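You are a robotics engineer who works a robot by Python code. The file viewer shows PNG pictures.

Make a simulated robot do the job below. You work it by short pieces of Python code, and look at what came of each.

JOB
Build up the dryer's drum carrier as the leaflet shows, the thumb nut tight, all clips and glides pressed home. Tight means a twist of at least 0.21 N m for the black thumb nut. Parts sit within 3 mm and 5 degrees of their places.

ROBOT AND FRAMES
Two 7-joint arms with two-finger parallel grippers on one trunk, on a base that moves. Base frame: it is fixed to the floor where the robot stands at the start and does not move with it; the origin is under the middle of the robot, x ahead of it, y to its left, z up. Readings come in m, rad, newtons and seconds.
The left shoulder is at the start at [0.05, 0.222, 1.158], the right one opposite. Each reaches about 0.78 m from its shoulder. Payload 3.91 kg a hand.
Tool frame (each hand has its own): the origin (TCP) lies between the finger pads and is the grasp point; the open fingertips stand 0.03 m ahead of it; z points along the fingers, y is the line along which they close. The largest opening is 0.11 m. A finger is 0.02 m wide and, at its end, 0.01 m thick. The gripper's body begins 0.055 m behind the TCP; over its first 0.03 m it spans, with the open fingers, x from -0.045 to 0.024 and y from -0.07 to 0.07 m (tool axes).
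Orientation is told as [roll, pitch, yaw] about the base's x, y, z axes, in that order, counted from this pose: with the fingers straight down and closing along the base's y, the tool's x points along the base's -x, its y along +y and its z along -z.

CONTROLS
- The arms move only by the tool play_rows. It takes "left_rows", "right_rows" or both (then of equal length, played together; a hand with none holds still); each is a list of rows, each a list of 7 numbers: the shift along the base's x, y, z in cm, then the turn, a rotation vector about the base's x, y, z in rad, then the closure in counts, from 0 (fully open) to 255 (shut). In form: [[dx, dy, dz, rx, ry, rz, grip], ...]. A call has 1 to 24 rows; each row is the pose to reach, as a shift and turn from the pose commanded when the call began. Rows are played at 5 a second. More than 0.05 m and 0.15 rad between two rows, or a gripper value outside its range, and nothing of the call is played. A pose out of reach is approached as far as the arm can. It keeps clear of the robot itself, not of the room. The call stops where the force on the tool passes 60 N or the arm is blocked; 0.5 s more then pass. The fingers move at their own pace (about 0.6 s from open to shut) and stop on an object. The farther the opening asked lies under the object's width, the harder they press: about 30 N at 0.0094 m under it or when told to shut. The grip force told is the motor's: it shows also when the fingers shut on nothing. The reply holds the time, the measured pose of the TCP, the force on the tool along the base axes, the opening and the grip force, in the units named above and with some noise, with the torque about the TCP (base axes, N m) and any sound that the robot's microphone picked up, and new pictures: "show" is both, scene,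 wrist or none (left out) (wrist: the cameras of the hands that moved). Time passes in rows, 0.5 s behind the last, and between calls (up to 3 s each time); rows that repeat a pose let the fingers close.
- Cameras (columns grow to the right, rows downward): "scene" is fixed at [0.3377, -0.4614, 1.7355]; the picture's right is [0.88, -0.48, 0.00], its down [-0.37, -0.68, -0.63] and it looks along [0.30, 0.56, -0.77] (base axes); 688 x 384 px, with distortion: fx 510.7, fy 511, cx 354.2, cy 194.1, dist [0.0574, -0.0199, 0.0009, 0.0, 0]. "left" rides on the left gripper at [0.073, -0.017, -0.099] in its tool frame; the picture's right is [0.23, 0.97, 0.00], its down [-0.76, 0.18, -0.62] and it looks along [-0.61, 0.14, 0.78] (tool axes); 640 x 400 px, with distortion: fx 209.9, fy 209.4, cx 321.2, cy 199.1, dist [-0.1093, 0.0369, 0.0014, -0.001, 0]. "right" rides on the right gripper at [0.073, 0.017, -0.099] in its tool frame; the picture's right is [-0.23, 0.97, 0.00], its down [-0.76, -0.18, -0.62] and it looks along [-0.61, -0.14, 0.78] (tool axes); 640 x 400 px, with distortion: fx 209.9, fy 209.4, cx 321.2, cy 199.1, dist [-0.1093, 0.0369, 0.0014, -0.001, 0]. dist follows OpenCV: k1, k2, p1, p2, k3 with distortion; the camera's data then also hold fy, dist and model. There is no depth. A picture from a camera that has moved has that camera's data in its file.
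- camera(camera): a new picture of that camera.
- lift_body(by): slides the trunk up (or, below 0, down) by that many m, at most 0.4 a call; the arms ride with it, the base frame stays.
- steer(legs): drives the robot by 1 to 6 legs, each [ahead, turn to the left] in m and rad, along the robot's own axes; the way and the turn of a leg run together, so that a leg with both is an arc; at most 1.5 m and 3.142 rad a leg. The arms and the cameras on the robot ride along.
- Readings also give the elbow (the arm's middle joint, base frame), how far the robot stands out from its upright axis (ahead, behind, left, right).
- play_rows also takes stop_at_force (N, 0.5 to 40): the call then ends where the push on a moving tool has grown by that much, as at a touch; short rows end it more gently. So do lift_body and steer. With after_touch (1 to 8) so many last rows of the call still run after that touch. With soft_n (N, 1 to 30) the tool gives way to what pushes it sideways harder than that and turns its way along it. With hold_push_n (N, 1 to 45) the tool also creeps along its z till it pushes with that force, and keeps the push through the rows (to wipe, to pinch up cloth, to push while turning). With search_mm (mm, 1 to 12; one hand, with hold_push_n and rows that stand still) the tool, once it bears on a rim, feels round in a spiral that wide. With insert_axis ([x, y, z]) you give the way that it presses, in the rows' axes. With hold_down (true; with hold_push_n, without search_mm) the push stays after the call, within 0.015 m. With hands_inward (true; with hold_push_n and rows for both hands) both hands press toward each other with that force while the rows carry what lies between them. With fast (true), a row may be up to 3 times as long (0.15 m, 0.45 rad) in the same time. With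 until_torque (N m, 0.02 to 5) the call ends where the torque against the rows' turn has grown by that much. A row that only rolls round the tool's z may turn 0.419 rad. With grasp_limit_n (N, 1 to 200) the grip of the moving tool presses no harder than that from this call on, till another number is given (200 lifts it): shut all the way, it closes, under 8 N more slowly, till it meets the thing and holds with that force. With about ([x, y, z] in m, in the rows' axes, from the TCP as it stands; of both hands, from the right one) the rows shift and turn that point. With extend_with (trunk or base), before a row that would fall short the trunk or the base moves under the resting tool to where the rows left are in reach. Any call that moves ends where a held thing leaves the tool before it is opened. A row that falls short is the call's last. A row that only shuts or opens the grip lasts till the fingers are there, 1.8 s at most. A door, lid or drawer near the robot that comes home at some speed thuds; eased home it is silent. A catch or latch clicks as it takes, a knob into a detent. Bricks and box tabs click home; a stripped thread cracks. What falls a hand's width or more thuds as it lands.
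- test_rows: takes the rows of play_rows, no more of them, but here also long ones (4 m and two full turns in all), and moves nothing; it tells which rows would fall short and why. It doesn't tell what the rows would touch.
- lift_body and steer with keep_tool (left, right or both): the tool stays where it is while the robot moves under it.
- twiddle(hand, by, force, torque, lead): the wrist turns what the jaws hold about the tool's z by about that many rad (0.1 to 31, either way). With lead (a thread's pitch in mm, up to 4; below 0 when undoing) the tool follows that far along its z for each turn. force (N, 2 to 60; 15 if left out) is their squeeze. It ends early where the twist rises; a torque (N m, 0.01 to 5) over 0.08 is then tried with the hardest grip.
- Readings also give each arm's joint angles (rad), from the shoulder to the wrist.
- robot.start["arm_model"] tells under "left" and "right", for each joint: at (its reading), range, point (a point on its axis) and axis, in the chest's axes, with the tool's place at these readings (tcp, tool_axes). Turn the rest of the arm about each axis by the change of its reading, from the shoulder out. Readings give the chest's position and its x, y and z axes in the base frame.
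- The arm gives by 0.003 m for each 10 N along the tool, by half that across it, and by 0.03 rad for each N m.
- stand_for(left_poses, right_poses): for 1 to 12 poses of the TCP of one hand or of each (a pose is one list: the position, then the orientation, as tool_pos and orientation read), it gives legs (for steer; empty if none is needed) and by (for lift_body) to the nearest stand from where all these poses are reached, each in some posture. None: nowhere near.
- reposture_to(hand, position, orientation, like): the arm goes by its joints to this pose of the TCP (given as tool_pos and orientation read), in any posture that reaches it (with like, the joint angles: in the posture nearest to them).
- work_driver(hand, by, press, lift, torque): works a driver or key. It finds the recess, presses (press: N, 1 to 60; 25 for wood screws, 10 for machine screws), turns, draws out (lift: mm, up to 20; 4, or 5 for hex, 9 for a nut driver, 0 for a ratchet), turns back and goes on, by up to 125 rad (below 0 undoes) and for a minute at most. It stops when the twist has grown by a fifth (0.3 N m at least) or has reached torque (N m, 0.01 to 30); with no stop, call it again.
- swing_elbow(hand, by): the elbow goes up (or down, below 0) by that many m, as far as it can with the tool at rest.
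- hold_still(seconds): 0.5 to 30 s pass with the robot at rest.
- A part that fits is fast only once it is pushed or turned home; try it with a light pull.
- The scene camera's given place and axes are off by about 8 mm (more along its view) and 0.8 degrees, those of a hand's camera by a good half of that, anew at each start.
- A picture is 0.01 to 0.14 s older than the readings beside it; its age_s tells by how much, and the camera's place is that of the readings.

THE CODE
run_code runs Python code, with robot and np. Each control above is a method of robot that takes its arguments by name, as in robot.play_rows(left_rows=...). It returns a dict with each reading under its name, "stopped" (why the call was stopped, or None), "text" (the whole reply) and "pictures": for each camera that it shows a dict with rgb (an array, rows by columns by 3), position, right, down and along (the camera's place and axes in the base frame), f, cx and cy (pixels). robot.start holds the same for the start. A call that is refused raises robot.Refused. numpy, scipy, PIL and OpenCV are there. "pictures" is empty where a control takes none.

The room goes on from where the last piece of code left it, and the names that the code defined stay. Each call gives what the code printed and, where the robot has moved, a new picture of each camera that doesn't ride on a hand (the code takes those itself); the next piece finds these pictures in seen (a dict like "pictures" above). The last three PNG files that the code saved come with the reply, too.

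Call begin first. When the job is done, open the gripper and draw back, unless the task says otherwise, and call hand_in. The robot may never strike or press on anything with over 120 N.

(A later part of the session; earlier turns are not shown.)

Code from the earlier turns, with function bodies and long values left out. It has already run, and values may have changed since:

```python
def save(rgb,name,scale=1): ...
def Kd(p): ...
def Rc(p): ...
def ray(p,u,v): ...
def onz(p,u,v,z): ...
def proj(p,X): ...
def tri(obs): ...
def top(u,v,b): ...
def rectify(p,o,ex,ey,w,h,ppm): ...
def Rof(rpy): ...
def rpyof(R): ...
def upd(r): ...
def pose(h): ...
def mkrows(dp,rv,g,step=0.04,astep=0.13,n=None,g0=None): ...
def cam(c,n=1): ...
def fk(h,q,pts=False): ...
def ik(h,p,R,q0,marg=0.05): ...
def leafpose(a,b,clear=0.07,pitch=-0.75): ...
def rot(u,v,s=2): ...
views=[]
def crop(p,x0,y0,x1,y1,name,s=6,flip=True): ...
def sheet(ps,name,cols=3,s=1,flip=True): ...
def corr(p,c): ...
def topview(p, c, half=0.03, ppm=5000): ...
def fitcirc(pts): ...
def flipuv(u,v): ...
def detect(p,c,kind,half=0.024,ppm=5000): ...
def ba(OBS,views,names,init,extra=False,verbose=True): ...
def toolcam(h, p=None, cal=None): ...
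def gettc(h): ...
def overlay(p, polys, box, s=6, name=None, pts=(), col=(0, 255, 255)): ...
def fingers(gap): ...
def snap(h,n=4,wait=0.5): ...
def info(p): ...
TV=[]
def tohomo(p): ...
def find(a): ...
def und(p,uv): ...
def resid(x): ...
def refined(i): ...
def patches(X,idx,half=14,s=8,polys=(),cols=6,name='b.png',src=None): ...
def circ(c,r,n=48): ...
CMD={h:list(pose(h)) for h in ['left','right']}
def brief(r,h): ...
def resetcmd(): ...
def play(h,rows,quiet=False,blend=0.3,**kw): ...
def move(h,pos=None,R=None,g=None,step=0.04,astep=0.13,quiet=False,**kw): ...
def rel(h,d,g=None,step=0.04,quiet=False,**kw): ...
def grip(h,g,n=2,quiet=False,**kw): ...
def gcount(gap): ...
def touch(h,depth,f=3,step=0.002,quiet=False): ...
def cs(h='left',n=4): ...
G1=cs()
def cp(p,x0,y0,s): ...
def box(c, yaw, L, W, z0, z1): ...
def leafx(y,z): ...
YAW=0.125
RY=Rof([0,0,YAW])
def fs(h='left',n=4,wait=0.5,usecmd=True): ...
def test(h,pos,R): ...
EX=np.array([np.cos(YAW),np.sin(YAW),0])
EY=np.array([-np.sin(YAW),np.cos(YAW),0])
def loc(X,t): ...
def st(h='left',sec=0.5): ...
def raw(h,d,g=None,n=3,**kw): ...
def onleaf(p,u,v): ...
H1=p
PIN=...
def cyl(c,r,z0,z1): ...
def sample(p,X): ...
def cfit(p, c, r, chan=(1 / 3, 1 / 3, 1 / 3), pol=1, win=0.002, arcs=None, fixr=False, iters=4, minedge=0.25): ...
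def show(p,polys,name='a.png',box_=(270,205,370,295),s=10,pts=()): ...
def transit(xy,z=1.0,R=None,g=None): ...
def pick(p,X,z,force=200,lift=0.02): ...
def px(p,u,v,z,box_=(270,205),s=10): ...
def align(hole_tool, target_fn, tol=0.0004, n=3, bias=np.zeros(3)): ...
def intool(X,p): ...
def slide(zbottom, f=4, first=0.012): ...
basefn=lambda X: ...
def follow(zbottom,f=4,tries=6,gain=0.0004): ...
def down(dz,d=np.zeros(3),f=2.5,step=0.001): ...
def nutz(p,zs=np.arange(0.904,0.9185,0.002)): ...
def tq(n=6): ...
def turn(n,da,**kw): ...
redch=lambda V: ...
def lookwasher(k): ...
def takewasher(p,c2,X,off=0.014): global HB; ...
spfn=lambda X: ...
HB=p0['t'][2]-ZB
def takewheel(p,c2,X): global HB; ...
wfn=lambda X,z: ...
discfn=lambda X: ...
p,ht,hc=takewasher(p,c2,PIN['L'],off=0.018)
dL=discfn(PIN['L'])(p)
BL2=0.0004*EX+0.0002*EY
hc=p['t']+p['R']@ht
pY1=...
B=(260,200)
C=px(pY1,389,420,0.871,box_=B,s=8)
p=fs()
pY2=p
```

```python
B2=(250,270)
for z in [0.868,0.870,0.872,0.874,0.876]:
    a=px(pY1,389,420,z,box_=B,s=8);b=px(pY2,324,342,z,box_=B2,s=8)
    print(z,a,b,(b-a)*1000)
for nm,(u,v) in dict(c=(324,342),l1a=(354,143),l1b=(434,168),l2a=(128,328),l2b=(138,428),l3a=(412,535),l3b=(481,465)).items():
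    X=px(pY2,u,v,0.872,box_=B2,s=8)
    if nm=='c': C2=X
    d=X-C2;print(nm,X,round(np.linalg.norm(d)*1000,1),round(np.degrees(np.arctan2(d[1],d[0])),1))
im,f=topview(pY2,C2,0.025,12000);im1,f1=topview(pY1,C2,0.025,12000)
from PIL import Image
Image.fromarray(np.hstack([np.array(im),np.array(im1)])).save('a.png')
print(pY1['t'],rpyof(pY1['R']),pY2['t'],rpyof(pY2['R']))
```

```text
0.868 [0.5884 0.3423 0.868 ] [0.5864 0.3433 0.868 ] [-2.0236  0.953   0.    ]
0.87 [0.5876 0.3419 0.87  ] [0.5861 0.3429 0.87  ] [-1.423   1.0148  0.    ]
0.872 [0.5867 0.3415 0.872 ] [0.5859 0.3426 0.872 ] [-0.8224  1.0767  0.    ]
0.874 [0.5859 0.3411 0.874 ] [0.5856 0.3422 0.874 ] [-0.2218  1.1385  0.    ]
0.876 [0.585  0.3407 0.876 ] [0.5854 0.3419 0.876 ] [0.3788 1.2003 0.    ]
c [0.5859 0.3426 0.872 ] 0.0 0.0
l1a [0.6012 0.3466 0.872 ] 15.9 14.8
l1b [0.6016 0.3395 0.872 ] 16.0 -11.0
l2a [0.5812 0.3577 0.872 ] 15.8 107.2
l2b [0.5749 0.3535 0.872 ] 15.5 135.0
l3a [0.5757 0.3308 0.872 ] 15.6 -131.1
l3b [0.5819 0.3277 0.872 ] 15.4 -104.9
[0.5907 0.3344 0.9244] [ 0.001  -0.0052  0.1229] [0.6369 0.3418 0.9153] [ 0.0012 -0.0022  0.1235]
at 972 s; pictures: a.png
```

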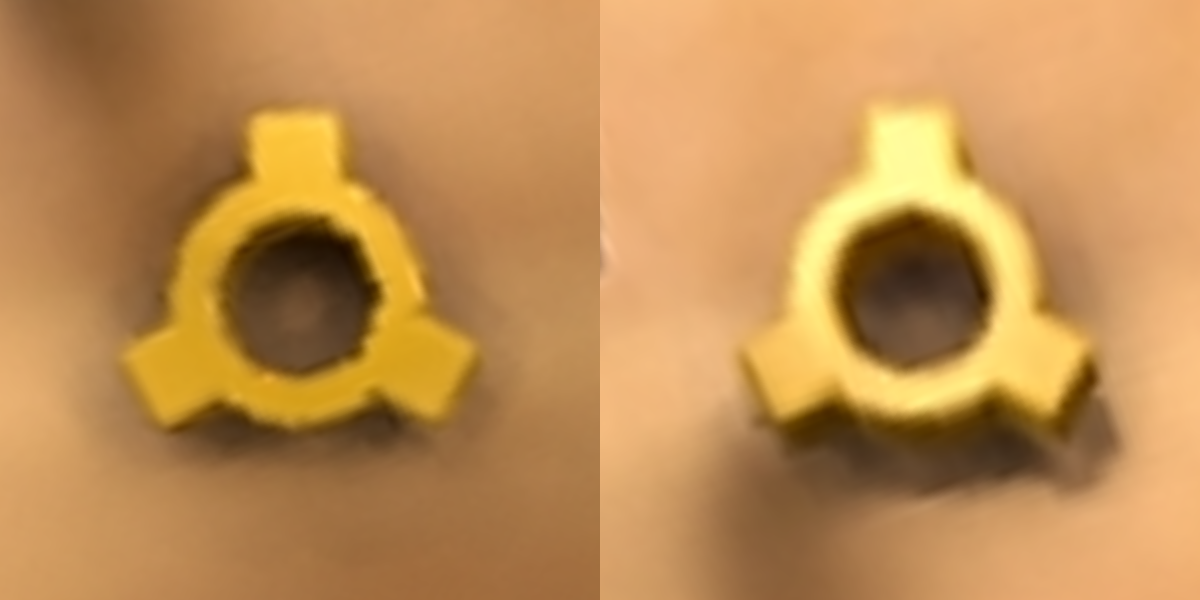

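View /workdir/runs/start0/v2.png

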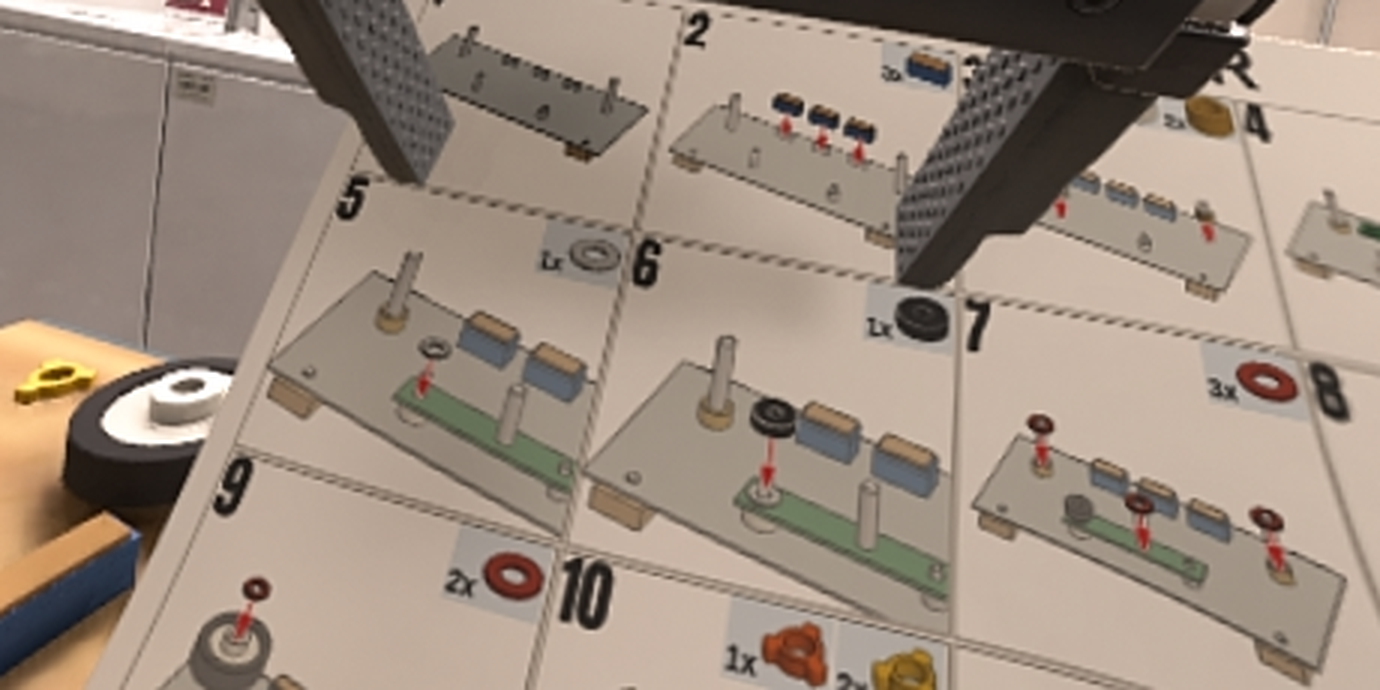

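View /workdir/runs/start0/leaf.png

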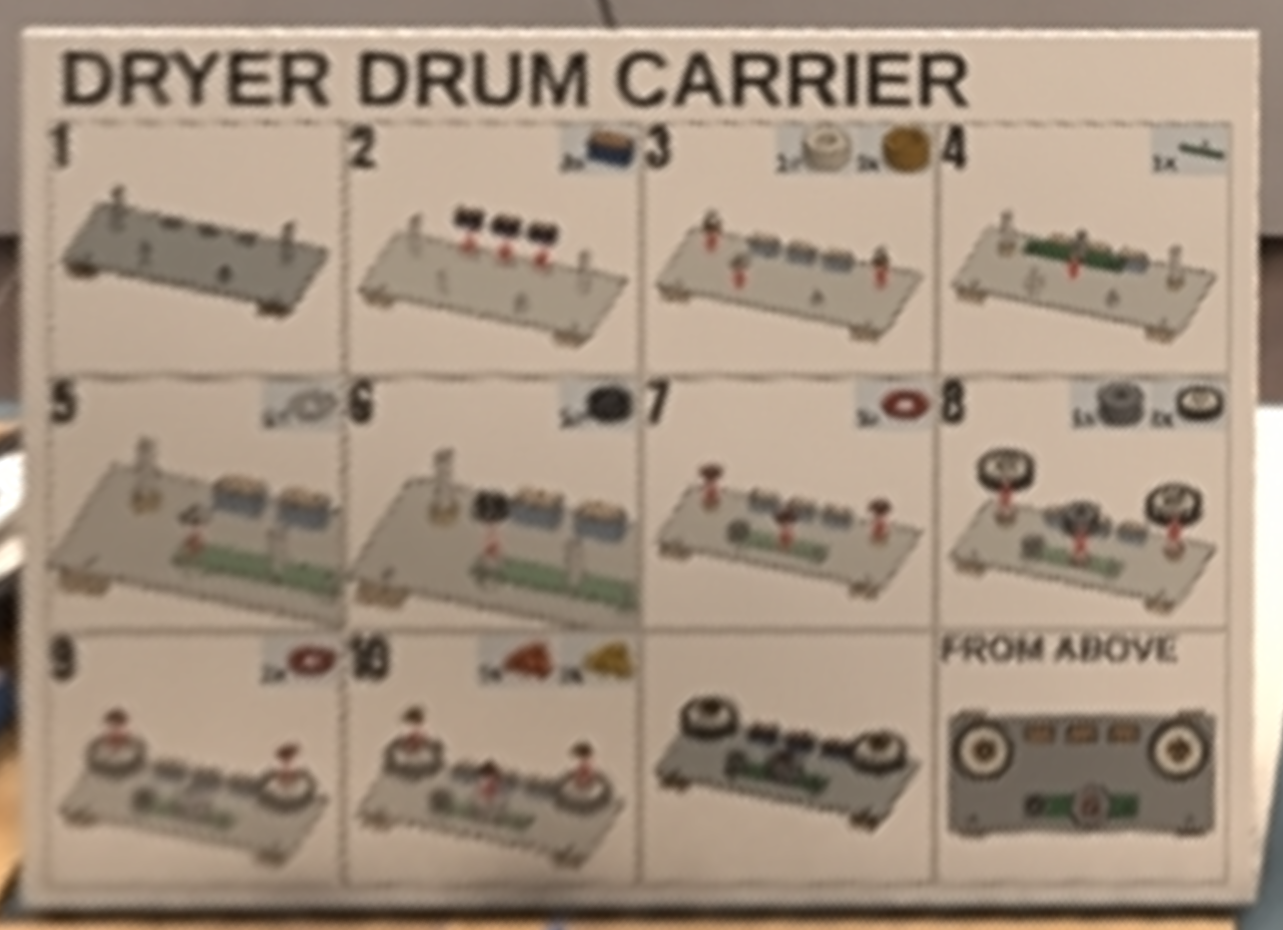

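```python
sheet(list(views)+[H1,G1,TV[0]],'a.png',cols=2,s=1)
print([np.round(v['position'],3) for v in views])
```

```text
[array([ 0.658, -0.006,  1.11 ]), array([ 0.673, -0.136,  1.109]), array([ 0.682, -0.224,  1.115])]
at 972 s; pictures: a.png
```

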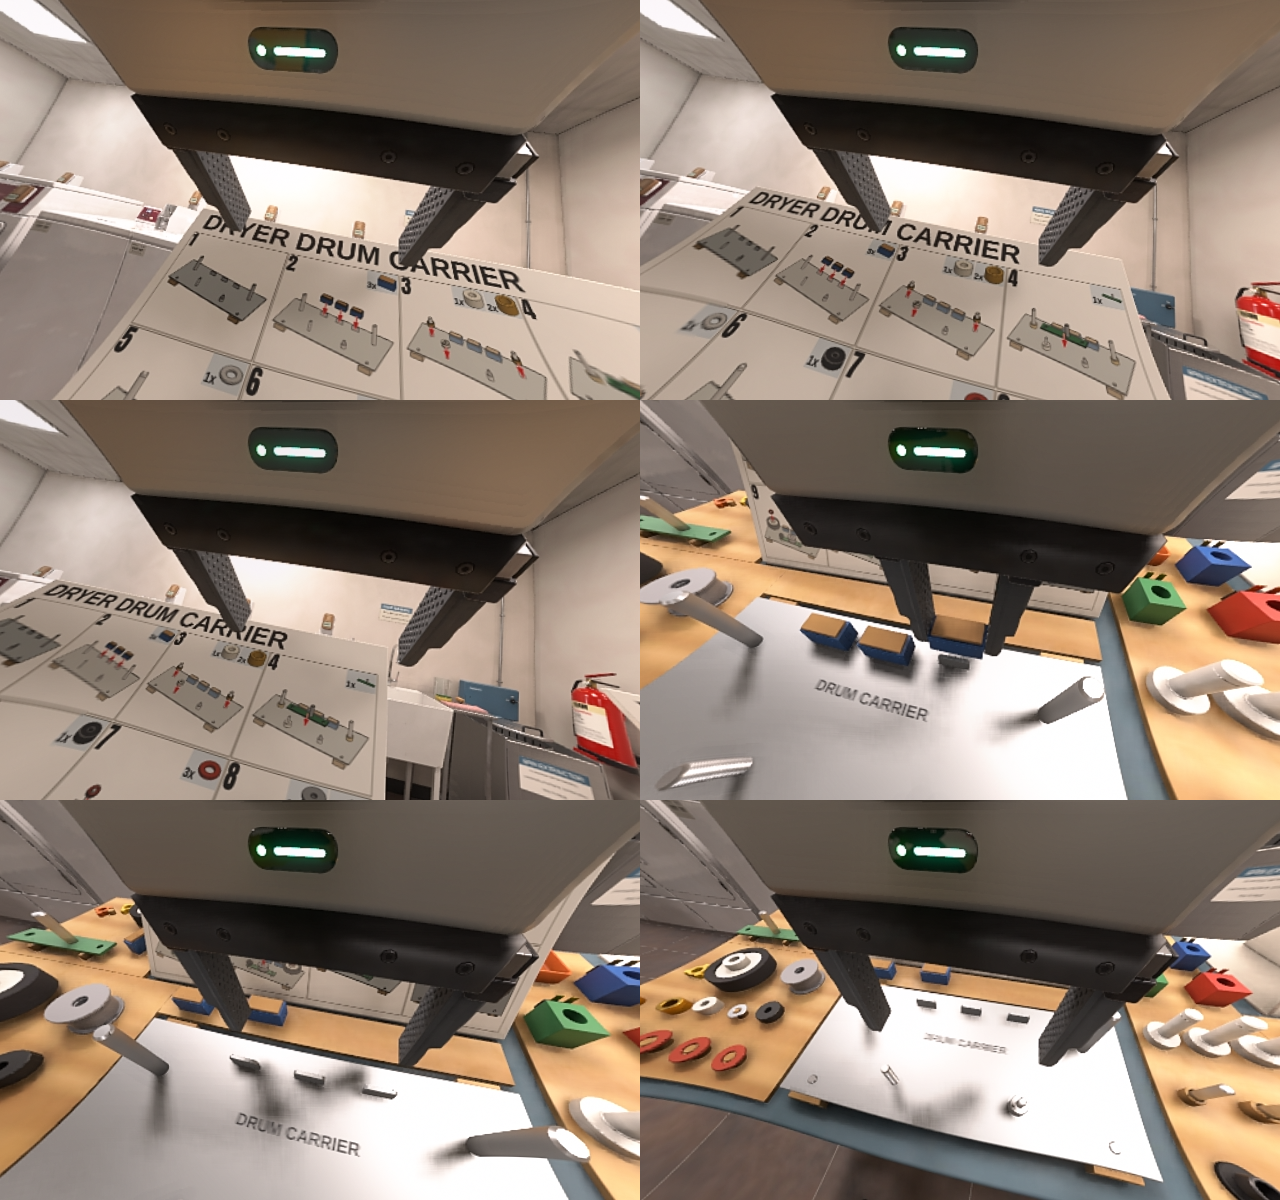

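```python
ZC=0.871
def clipoutline(c,a,rr=0.0103,rl=0.0153,w=0.0035):
    pts=[]
    h=np.arcsin(w/rr)
    for k in range(3):
        t=a+k*2*np.pi/3;u=np.array([np.cos(t),np.sin(t),0]);v=np.array([-np.sin(t),np.cos(t),0])
        pts+=[c+u*rr*np.cos(h)-v*w,c+u*rl-v*w,c+u*rl+v*w]
        for s_ in np.linspace(t+h,t+2*np.pi/3-h,12): pts.append(c+rr*np.array([np.cos(s_),np.sin(s_),0]))
    pts.append(pts[0]);return np.array(pts)
def lobeang(p,c,r=0.013):
    A=np.radians(np.arange(0,360,2.));U=np.c_[np.cos(A),np.sin(A),0*A]
    V=sample(p,c+U[:,None,:]*np.array([r-0.0006,r,r+0.0006])[None,:,None]).mean(1).astype(float)
    s_=(V[:,0]-V[:,2])/(V.sum(1)+30)*V[:,0]
    s_=np.clip(s_,np.percentile(s_,55),np.percentile(s_,88))
    return np.angle((s_*np.exp(3j*A)).sum())/3
def fingers(t,R,gap):
    out=[]
    for sg in (1,-1):
        out.append(np.array([t+R@np.array([x,sg*(gap/2+y),0.03]) for x,y in [(-.01,0),(.01,0),(.01,.01),(-.01,.01),(-.01,0)]]))
    return out
aC=np.radians(1.7);yw=aC+np.pi/6
uL=np.array([np.cos(yw+np.pi/2),np.sin(yw+np.pi/2),0])
C=np.array([0.5866,0.3421,ZC])
move('left',pos=np.r_[(C+0.0025*uL)[:2],0.912],R=Rof([0,0,yw]),g=gcount(0.036),step=0.02,quiet=True)
p=fs();print(p['t'],rpyof(p['R']),p['q'],p['gap'])
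c=cfit(p,C,0.0065,chan=(1,0,0),pol=1,win=0.002);print(c)
a=lobeang(p,c[0]);print(np.degrees(a))
show(p,[circ(c[0],c[1]),clipoutline(c[0],a)],name='a.png')
```

```text
[0.586  0.344  0.9129] [-0.0035  0.0008  0.5515] [ 0.871  1.768 -1.304  1.915 -1.588  1.127 -2.021] 0.0361
(array([0.5878, 0.3434, 0.871 ]), np.float64(0.006881252844677288), 0.00019131226407784804, 90)
1.0271977124680365
at 974 s; pictures: scene, a.png
```

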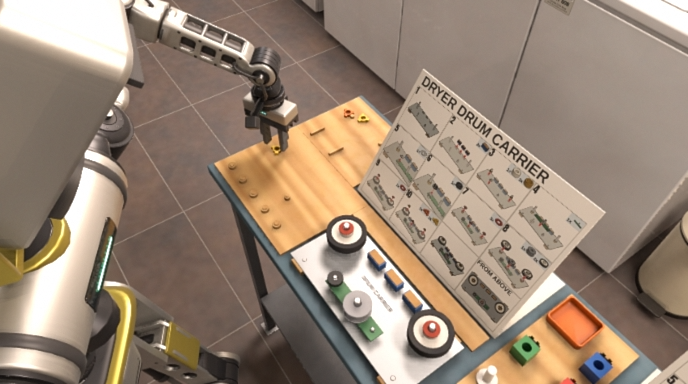

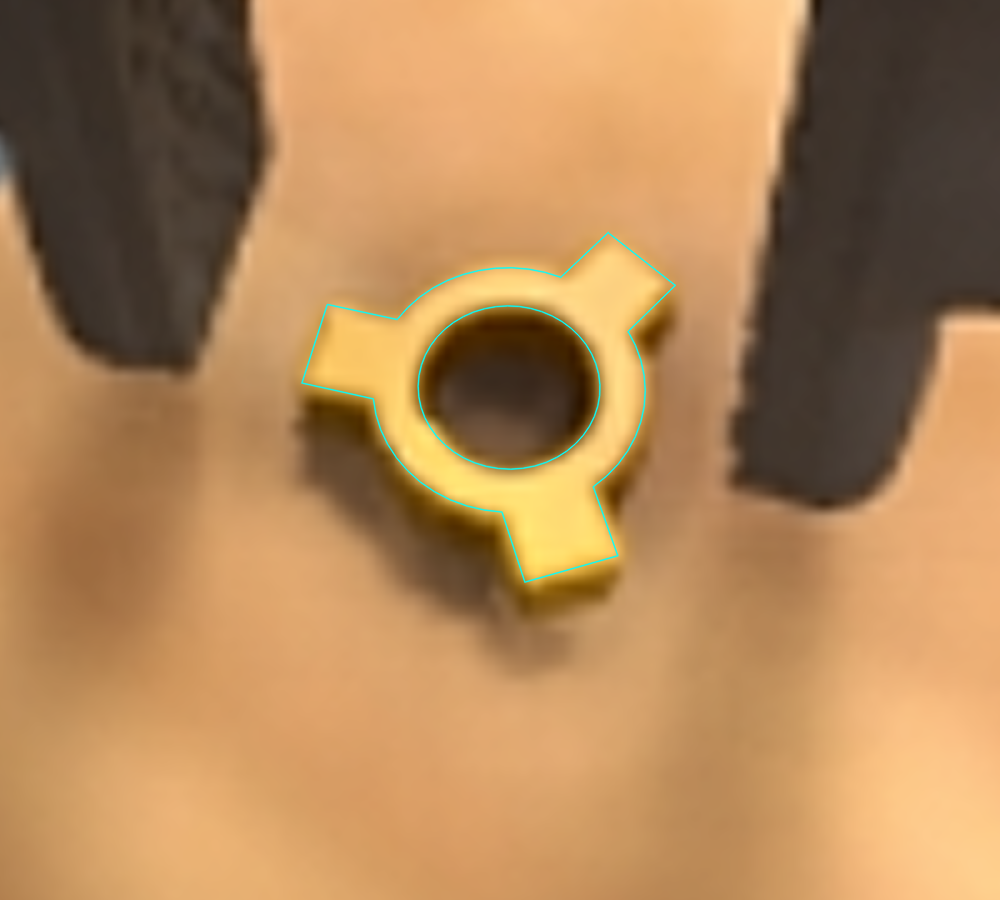

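```python
ZC=0.872
c=cfit(p,np.r_[c[0][:2],ZC],0.0068,chan=(1,0,0),pol=1,win=0.0015);print(c)
C=c[0];a=lobeang(p,C)
show(p,[circ(C,c[1]),clipoutline(C,a),clipoutline(np.r_[C[:2],0.866],a)],name='b.png')
d=C+0.0025*uL-p['t'];d[2]=0;print(d)
rel('left',[d[0],d[1],-0.005],step=0.005,quiet=True)
r=rel('left',[0,0,0.8968-CMD['left'][0][2]],step=0.002,stop_at_force=3)
p=fs();print(p['t'],p['F'])
c=cfit(p,C,0.0068,chan=(1,0,0),pol=1,win=0.0015);print(c,intool(c[0],p))
a=lobeang(p,c[0]);print(np.degrees(a))
show(p,[circ(c[0],c[1]),clipoutline(c[0],a)]+fingers(p['t'],p['R'],p['gap']),name='a.png')
```

```text
(array([0.5874, 0.3431, 0.872 ]), np.float64(0.006841700538653335), 0.00019108192458081952, 90)
[0.0001 0.0012 0.    ]
left t=976.0 pos=[0.5845 0.3454 0.8956] rpy=[-0.004  0.002  0.553] F=[-0.4, -0.8, 0.7] T=[0.06, 0.03, 0.01] gap=0.0361 gf=0.5
[0.5847 0.3453 0.896 ] [-0.69 -0.64  1.22]
(array([0.5867, 0.3432, 0.872 ]), np.float64(0.006890457992601992), 0.00017761732991865157, 90) [-0.0006 -0.0029  0.024 ]
2.250334062360543
at 977 s; pictures: scene, b.png, a.png
```

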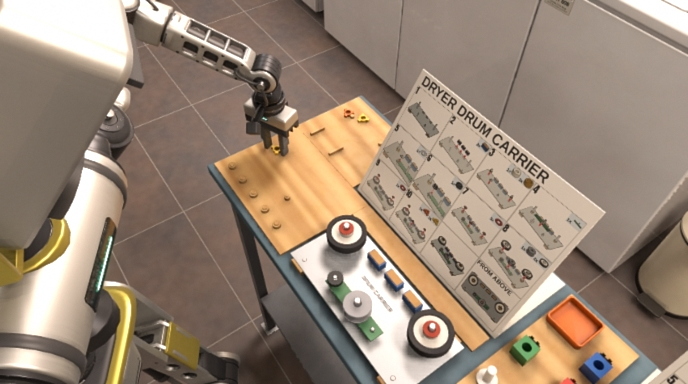

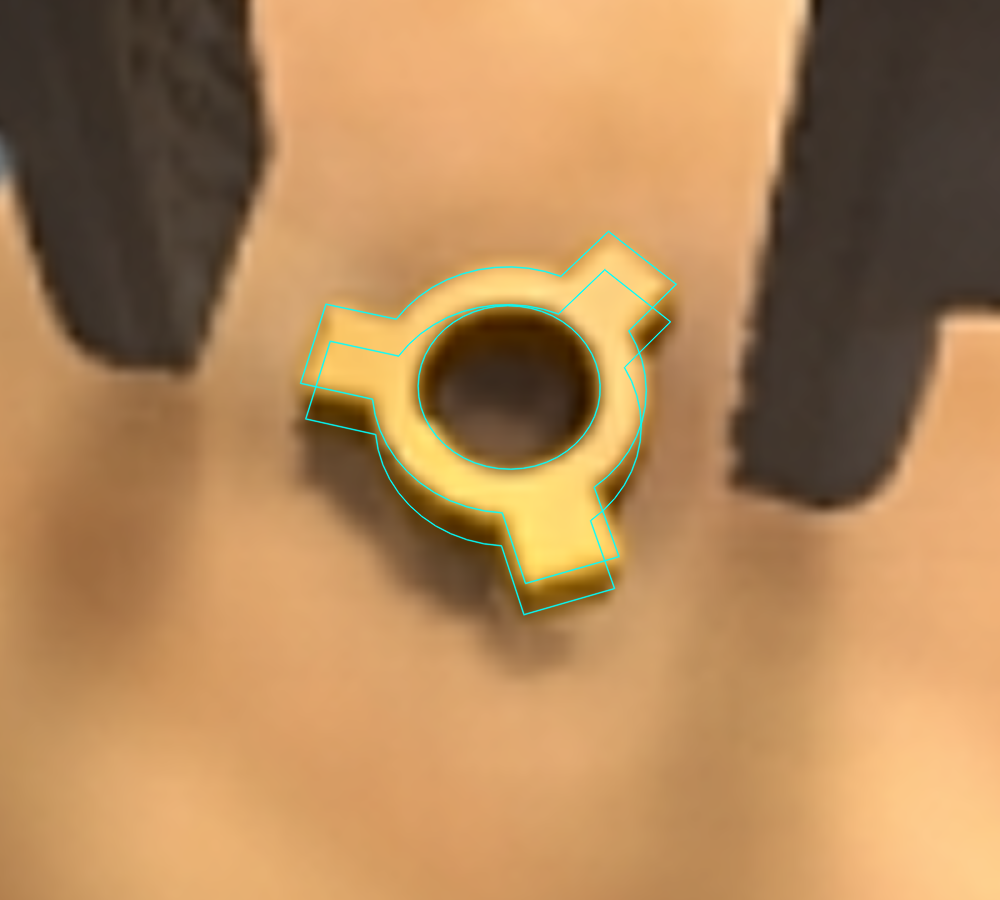

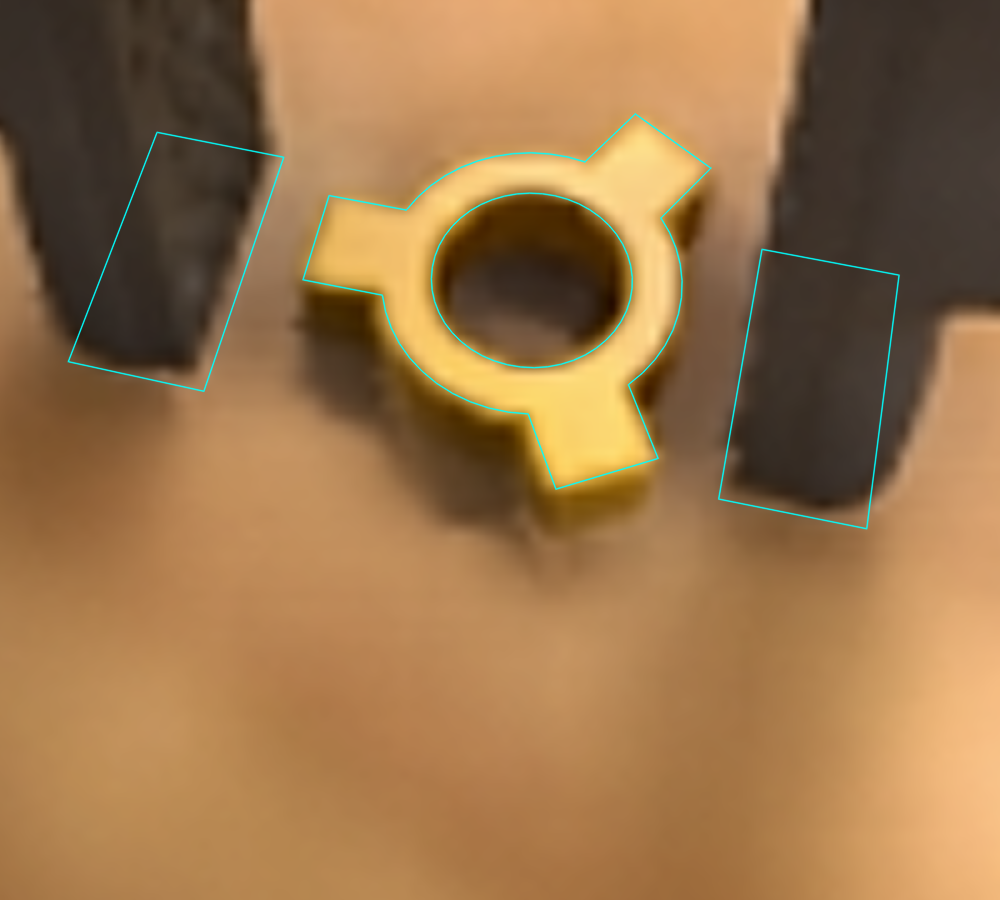

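```python
st()
raw('left',[0.0003,0.0,0.0008],n=2)
r=grip('left',255,n=3,grasp_limit_n=30)
p0=fs();print('grip at',p0['t'],p0['F'])
HB=p0['t'][2]-0.866
r=rel('left',[0,0,0.02],step=0.004,stop_at_force=6)
c0=cfit(p0,C,0.0068,chan=(1,0,0),pol=1,win=0.0015);ht=intool(c0[0],p0);print(c0,ht,HB)
a0=lobeang(p0,c0[0]);print(np.degrees(a0),np.degrees(rpyof(p0['R'])[2]))
p=fs();hc=p['t']+p['R']@ht
c1=cfit(p,hc,0.0068,chan=(1,0,0),pol=1,win=0.0015);print(c1,intool(c1[0],p))
show(p,[circ(hc,c0[1]),clipoutline(hc,a0)],name='a.png')
```

```text
z [0.5846, 0.3454, 0.8956] meanF [-0.42, -0.17, 1.84] gap 0.0358 []
left t=977.7 pos=[0.5854 0.344  0.8977] rpy=[-0.004  0.     0.553] F=[-0.1, -0.3, 1.2] T=[0.03, -0.02, -0.04] gap=0.0357 gf=0.1 meanF=[0.43, 0.47, 0.1]
left t=978.7 pos=[0.5854 0.3441 0.8977] rpy=[-0.004  0.     0.553] F=[-0.2, 0.8, 0.1] T=[0.01, -0.04, 0.03] gap=0.0247 gf=29.9 meanF=[-0.24, 0.4, -0.12]
grip at [0.5853 0.345  0.8973] [0.12 0.1  0.2 ]
left t=980.7 pos=[0.5858 0.346  0.9174] rpy=[-0.004  0.     0.553] F=[-0.2, -0.4, -1.0] T=[0.03, 0.01, 0.0] gap=0.0248 gf=29.9
(array([0.5874, 0.3435, 0.872 ]), np.float64(0.007000326934958548), 0.00010952864463309106, 90) [-0.001  -0.0022  0.0253] 0.0312817126788536
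7.667359086977912 31.55507014669926
(array([0.5873, 0.3441, 0.8918]), np.float64(0.007123084197239184), 0.0001492376491951759, 90) [-0.0009 -0.0022  0.0253]
at 981 s; pictures: scene, a.png
```

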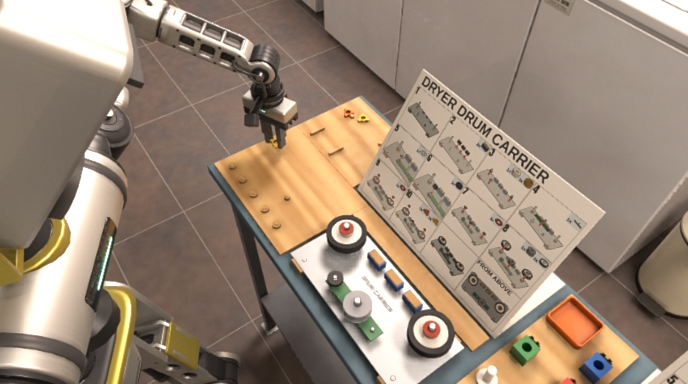

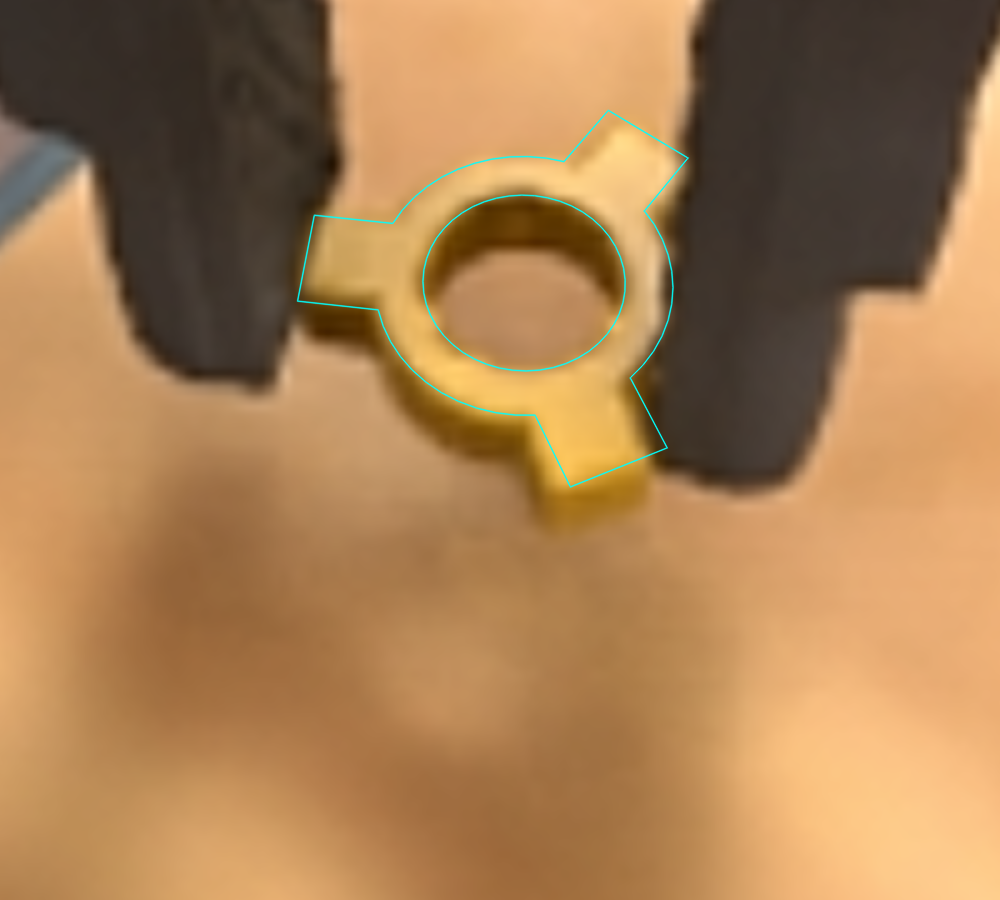

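```python
YC=YAW+np.pi/6;RC=Rof([0,0,YC]);UX=np.array([np.cos(YC),np.sin(YC),0])
ht=(ht+intool(c1[0],p))/2
def hoverclip(X,off=0.018,R=None):
    R=RC if R is None else R
    ux=-R[:,0];T=X+off*ux-R@ht
    transit(T,z=1.0,R=R)
    move('left',pos=np.r_[T[:2],X[2]+HB+0.006],R=R,step=0.02,quiet=True)
    p=fs();print(p['t'],rpyof(p['R']),p['q'],p['gap'])
    return p,p['t']+p['R']@ht
print(test('left',np.r_[PIN['R'][:2]+0.02,0.96],RC))
p,hc=hoverclip(PIN['R'])
dR=discfn(PIN['R'])(p);print('disc',dR,loc(dR,PIN['R']))
show(p,[circ(hc,0.007),circ(PIN['R'],0.005),circ(dR,0.029),circ(np.r_[PIN['R'][:2],0.930],0.015)],name='a.png',box_=(270,215,370,305),s=10)
```

```text
every row is in reach
None
[ 0.6486 -0.2076  0.9768] [ 0.0061 -0.002   0.645 ] [ 1.396  0.002 -1.299  0.843 -1.881  1.658 -1.292] 0.0248
disc [ 0.6379 -0.2177  0.92  ] [0.3243 0.3112]
at 987 s; pictures: scene, a.png
```

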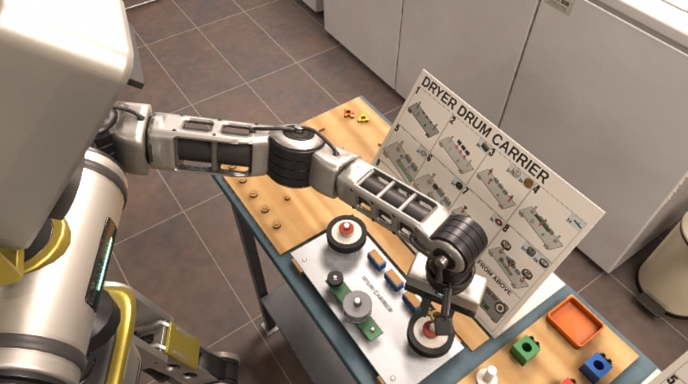

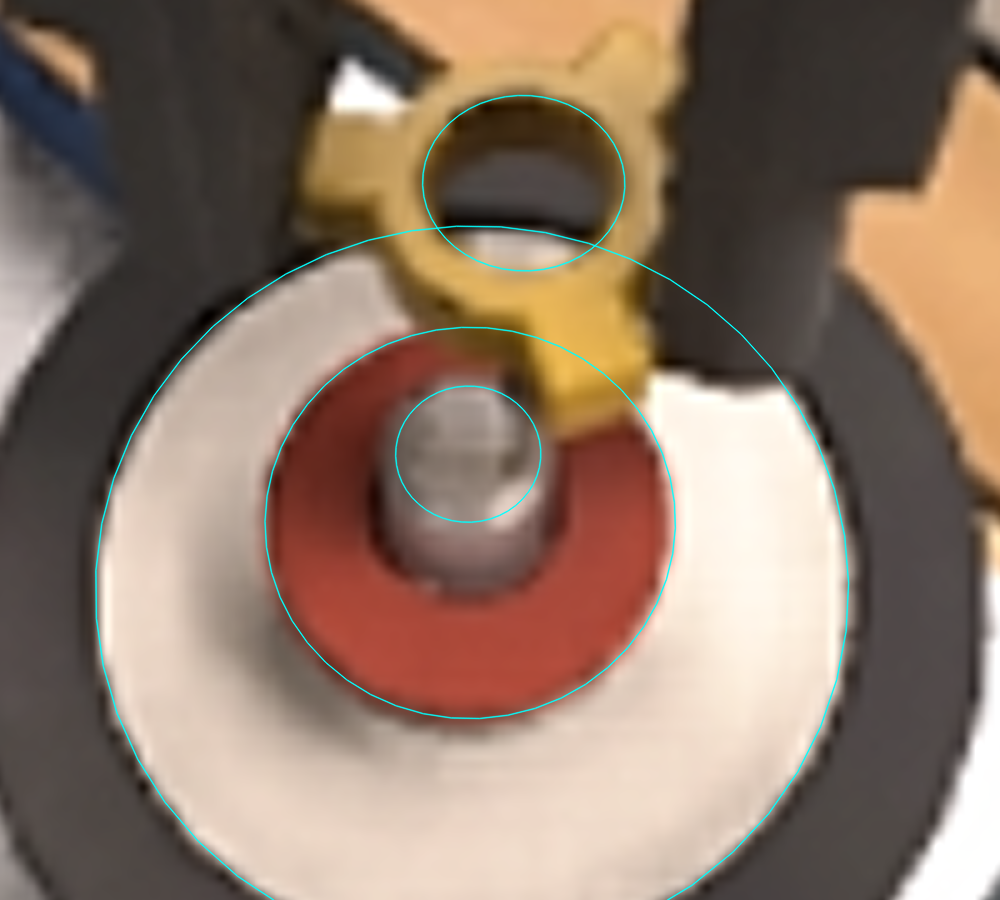

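```python
rel('left',[0,0,0.002],quiet=True)
p=align(ht,discfn(PIN['R']),bias=np.array([-0.0001,-0.0001,0]))
hc=p['t']+p['R']@ht;print(hc)
p=down(0.011,f=2.5)
show(p,[circ(p['t']+p['R']@ht,0.007)],name='a.png',box_=(270,205,370,295),s=10)
```

```text
off [-14.52  -8.26]
  off [-1.18 -0.26]
  off [ 0.27 -0.16]
[ 0.6373 -0.2181  0.9548]
left t=994.1 pos=[ 0.6352 -0.2168  0.9702] rpy=[ 0.007 -0.003  0.645] F=[0.4, 0.1, 1.2] T=[-0.02, -0.02, -0.01] gap=0.0248 gf=29.6 STOPPED: stopped in row 12 (left hand): the force on the tool changed by as much as was asked; the commanded pose now lies on the row's line, as far along as the tool got
at [ 0.635  -0.2169  0.9705] F [0.65 0.08 0.25] bottom 0.9392 gap 0.0248
at 995 s; pictures: scene, a.png
```

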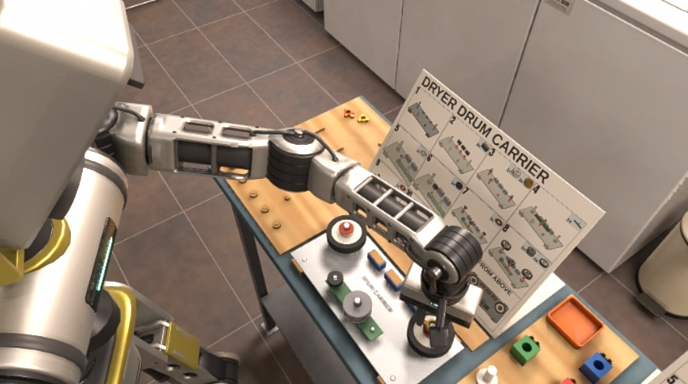

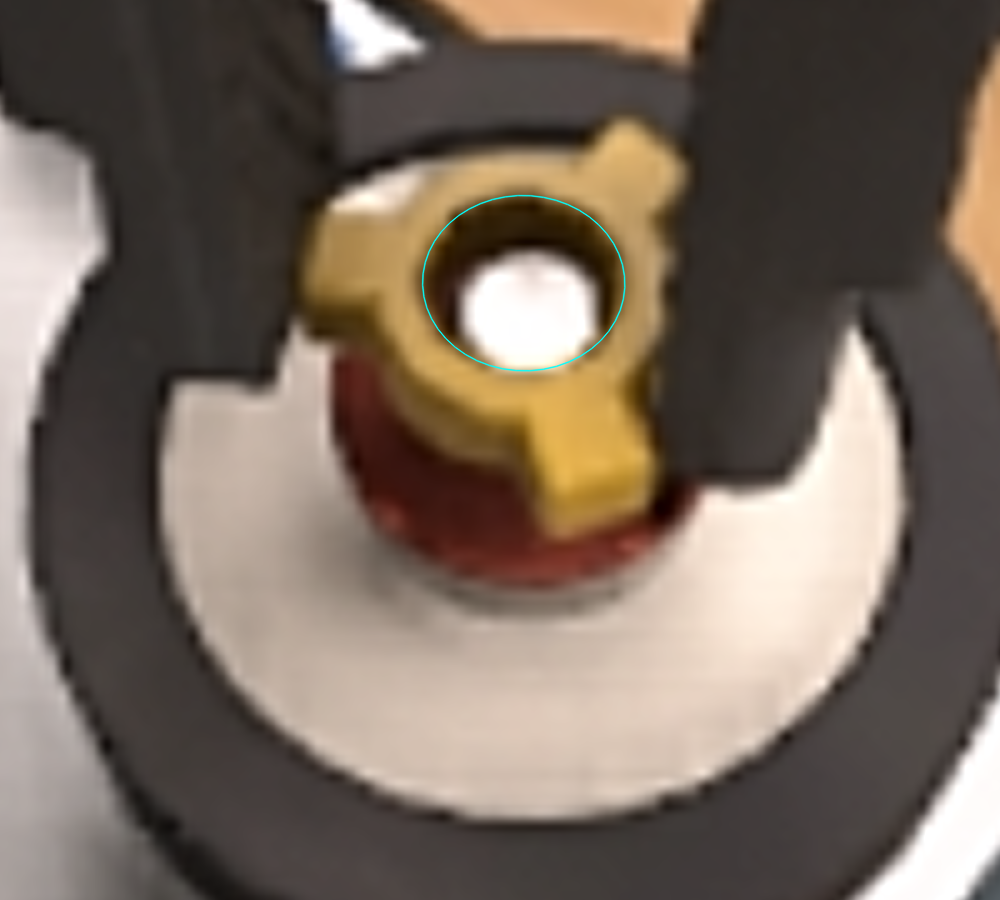

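```python
def stepdown(dz=0.0015,n=3,d=(0,0)):
    r=raw('left',[d[0],d[1],-dz],n=n)
    print('    bottom',round(r['left_tool_pos'][2]-HB,4),'cmd',round(CMD['left'][0][2]-HB,4),[l for l in r['text'].split('\n') if 'heard' in l or 'sound' in l])
    return r
resetcmd()
for i in range(4):
    r=stepdown()
    F=np.array(r['left_mean force'])
    if F[2]>10 or np.linalg.norm(F[:2])>4: break
p=fs();show(p,[circ(p['t']+p['R']@ht,0.007)],name='a.png',box_=(270,205,370,295),s=10)
```

```text
left t=995.4 pos=[ 0.6349 -0.217   0.9701] rpy=[ 0.001 -0.002  0.646] F=[2.6, 0.5, 2.2] T=[-0.03, -0.09, -0.01] gap=0.0248 gf=30.1 meanF=[1.47, 0.94, 1.93]
    bottom 0.9388 cmd 0.9375 []
left t=996.3 pos=[ 0.6362 -0.2159  0.9665] rpy=[ 0.004 -0.002  0.647] F=[2.0, 1.0, -0.7] T=[0.04, -0.06, 0.0] gap=0.0248 gf=29.7 meanF=[2.44, 1.48, 1.35]
    bottom 0.9352 cmd 0.936 []
left t=997.2 pos=[ 0.6347 -0.2147  0.9651] rpy=[ 0.006 -0.002  0.647] F=[2.1, 0.9, 0.1] T=[0.03, -0.02, 0.01] gap=0.0248 gf=29.9 meanF=[1.31, 0.73, 0.51]
    bottom 0.9338 cmd 0.9345 []
left t=998.1 pos=[ 0.6358 -0.216   0.9655] rpy=[ 0.006 -0.004  0.647] F=[1.9, 2.4, 0.5] T=[0.02, -0.03, 0.01] gap=0.0248 gf=30.3 meanF=[1.09, 1.29, 0.25]
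    bottom 0.9342 cmd 0.933 []
at 999 s; pictures: scene, a.png
```

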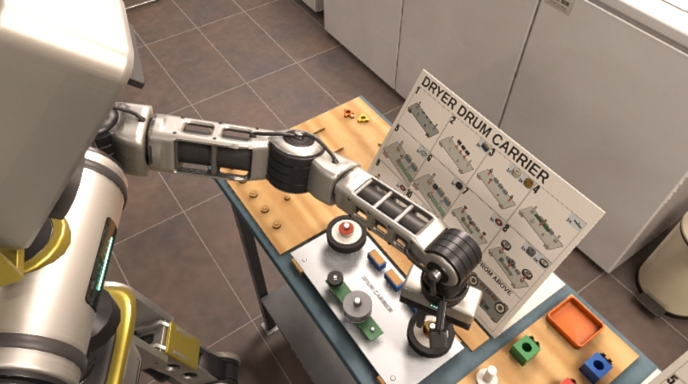

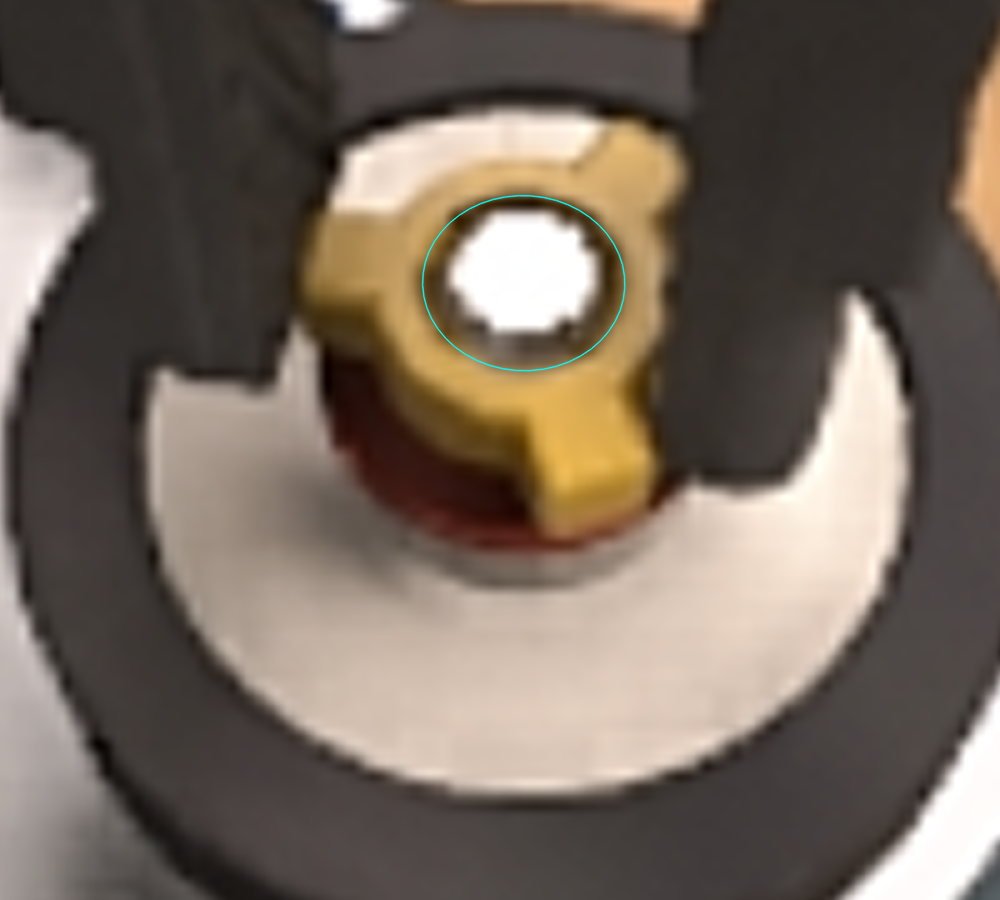

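```python
r=stepdown(0.001,d=(0.0004,0.0004))
for i in range(7):
    r=stepdown()
    F=np.array(r['left_mean force'])
    if F[2]>13 or np.linalg.norm(F[:2])>5 or 'heard' in r['text']: break
print(r['text'])
p=fs();show(p,[circ(p['t']+p['R']@ht,0.007)],name='a.png',box_=(270,205,370,295),s=10)
```

```text
left t=999.5 pos=[ 0.6359 -0.2157  0.9634] rpy=[ 0.006 -0.002  0.647] F=[0.7, 1.2, 0.3] T=[0.01, 0.0, 0.01] gap=0.0248 gf=29.6 meanF=[1.07, 1.25, 0.46]
    bottom 0.9321 cmd 0.932 []
left t=1000.4 pos=[ 0.6363 -0.2143  0.9639] rpy=[0.004 0.    0.647] F=[1.2, 1.7, 4.5] T=[-0.04, 0.01, 0.02] gap=0.0248 gf=29.7 meanF=[1.59, 1.51, 3.65] | heard: snap
    bottom 0.9326 cmd 0.9305 ['heard: snap']
time: 1000.4
left_tool_pos: [0.6363, -0.2143, 0.9639]
left_orientation: [0.004, 0.0, 0.647]
left_force: [1.2, 1.7, 4.5]
left_mean force: [1.59, 1.51, 3.65]
left_torque: [-0.04, 0.01, 0.02]
left_finger_gap: 0.0248
left_grip_force: 29.7
left_joint angles: [1.372, -0.014, -1.316, 0.859, -1.888, 1.634, -1.258]
left_elbow: [0.5266, 0.0506, 1.1411]
right_tool_pos: [0.3008, -0.3663, 1.1904]
right_orientation: [-0.002, -0.001, -0.396]
right_force: [-0.6, -0.4, 0.2]
right_mean force: [-0.14, 0.19, -0.23]
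right_torque: [0.03, 0.05, -0.01]
right_finger_gap: 0.1099
right_grip_force: 0.0
right_joint angles: [1.943, 1.19, -1.269, 2.149, -1.063, 2.014, -2.047]
right_elbow: [0.0949, -0.519, 1.2497]
left joints allow a turn about the tool's z of: [1.745, -4.363]
trunk travel left (down, up): [-0.438, 0.044]
robot x, y, heading: [0.1353, -0.0002, -0.404]
stands out: [0.609, 0.293, 0.293, 0.557]
chest position: [0.1313, 0.0001, 1.1952]
chest axes: [[0.9211, -0.3893, 0.0003], [0.3893, 0.9211, -0.0002], [-0.0002, 0.0003, 1.0]]
heard: snap
at 1001 s; pictures: scene, a.png
```

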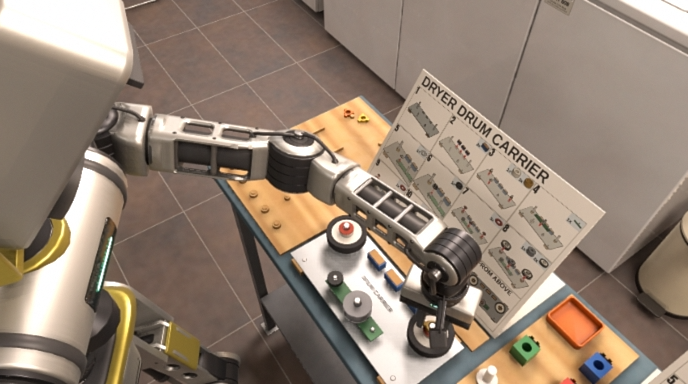

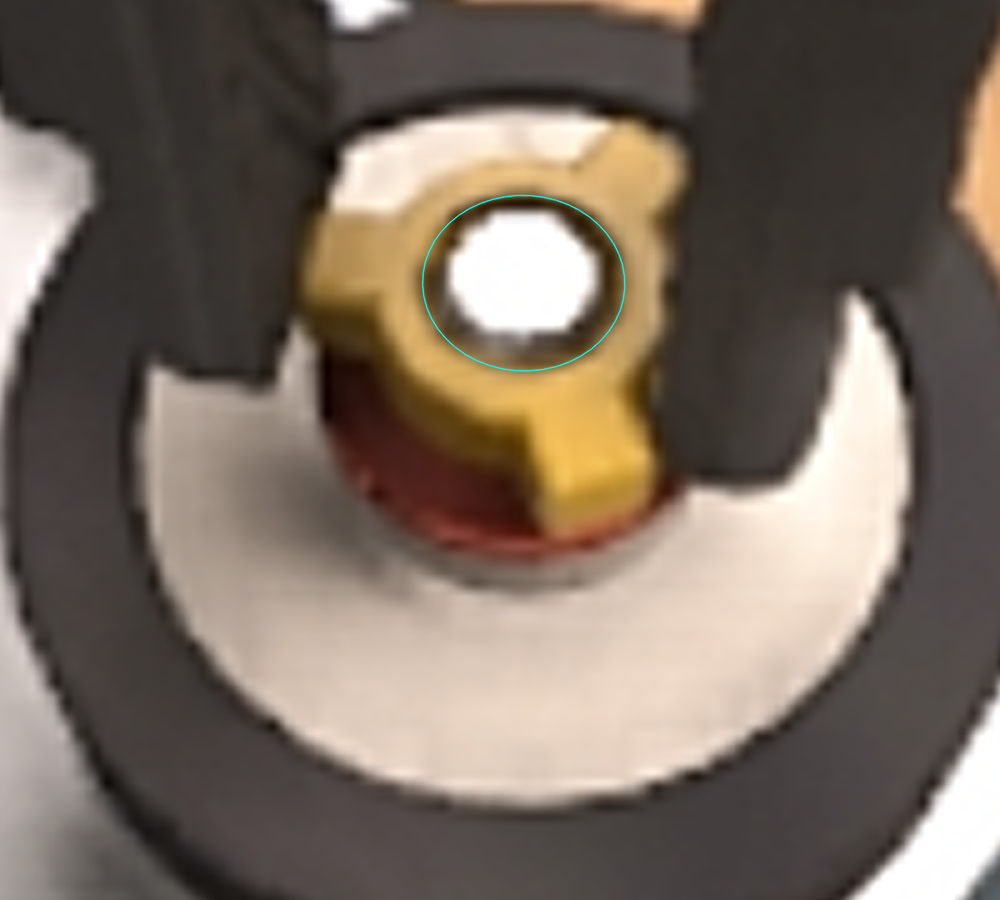

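```python
for i in range(3):
    r=stepdown(0.001,n=4)
    F=np.array(r['left_mean force'])
    if F[2]>9: break
p=fs();show(p,[circ(p['t']+p['R']@ht,0.007)],name='b.png',box_=(270,205,370,295),s=10)
print(p['t'][2]-HB,p['F'])
```

```text
left t=1002.0 pos=[ 0.6363 -0.2144  0.9639] rpy=[0.004 0.    0.647] F=[0.6, 1.5, 6.3] T=[-0.03, 0.01, 0.0] gap=0.0248 gf=30.1 meanF=[0.82, 2.83, 6.39]
    bottom 0.9326 cmd 0.9295 []
left t=1003.1 pos=[ 0.6362 -0.2142  0.9639] rpy=[-0.001  0.     0.647] F=[1.4, 2.9, 7.4] T=[-0.1, -0.05, -0.07] gap=0.0248 gf=29.7 meanF=[3.01, 2.33, 7.59]
    bottom 0.9326 cmd 0.9285 []
left t=1004.2 pos=[ 0.6362 -0.2142  0.9639] rpy=[-0.001  0.     0.647] F=[3.4, 2.4, 7.5] T=[-0.14, -0.03, 0.0] gap=0.0248 gf=30.0 meanF=[2.99, 2.49, 7.52]
    bottom 0.9326 cmd 0.9275 []
0.9317635689291317 [2.84 2.34 7.53]
at 1005 s; pictures: scene, b.png
```

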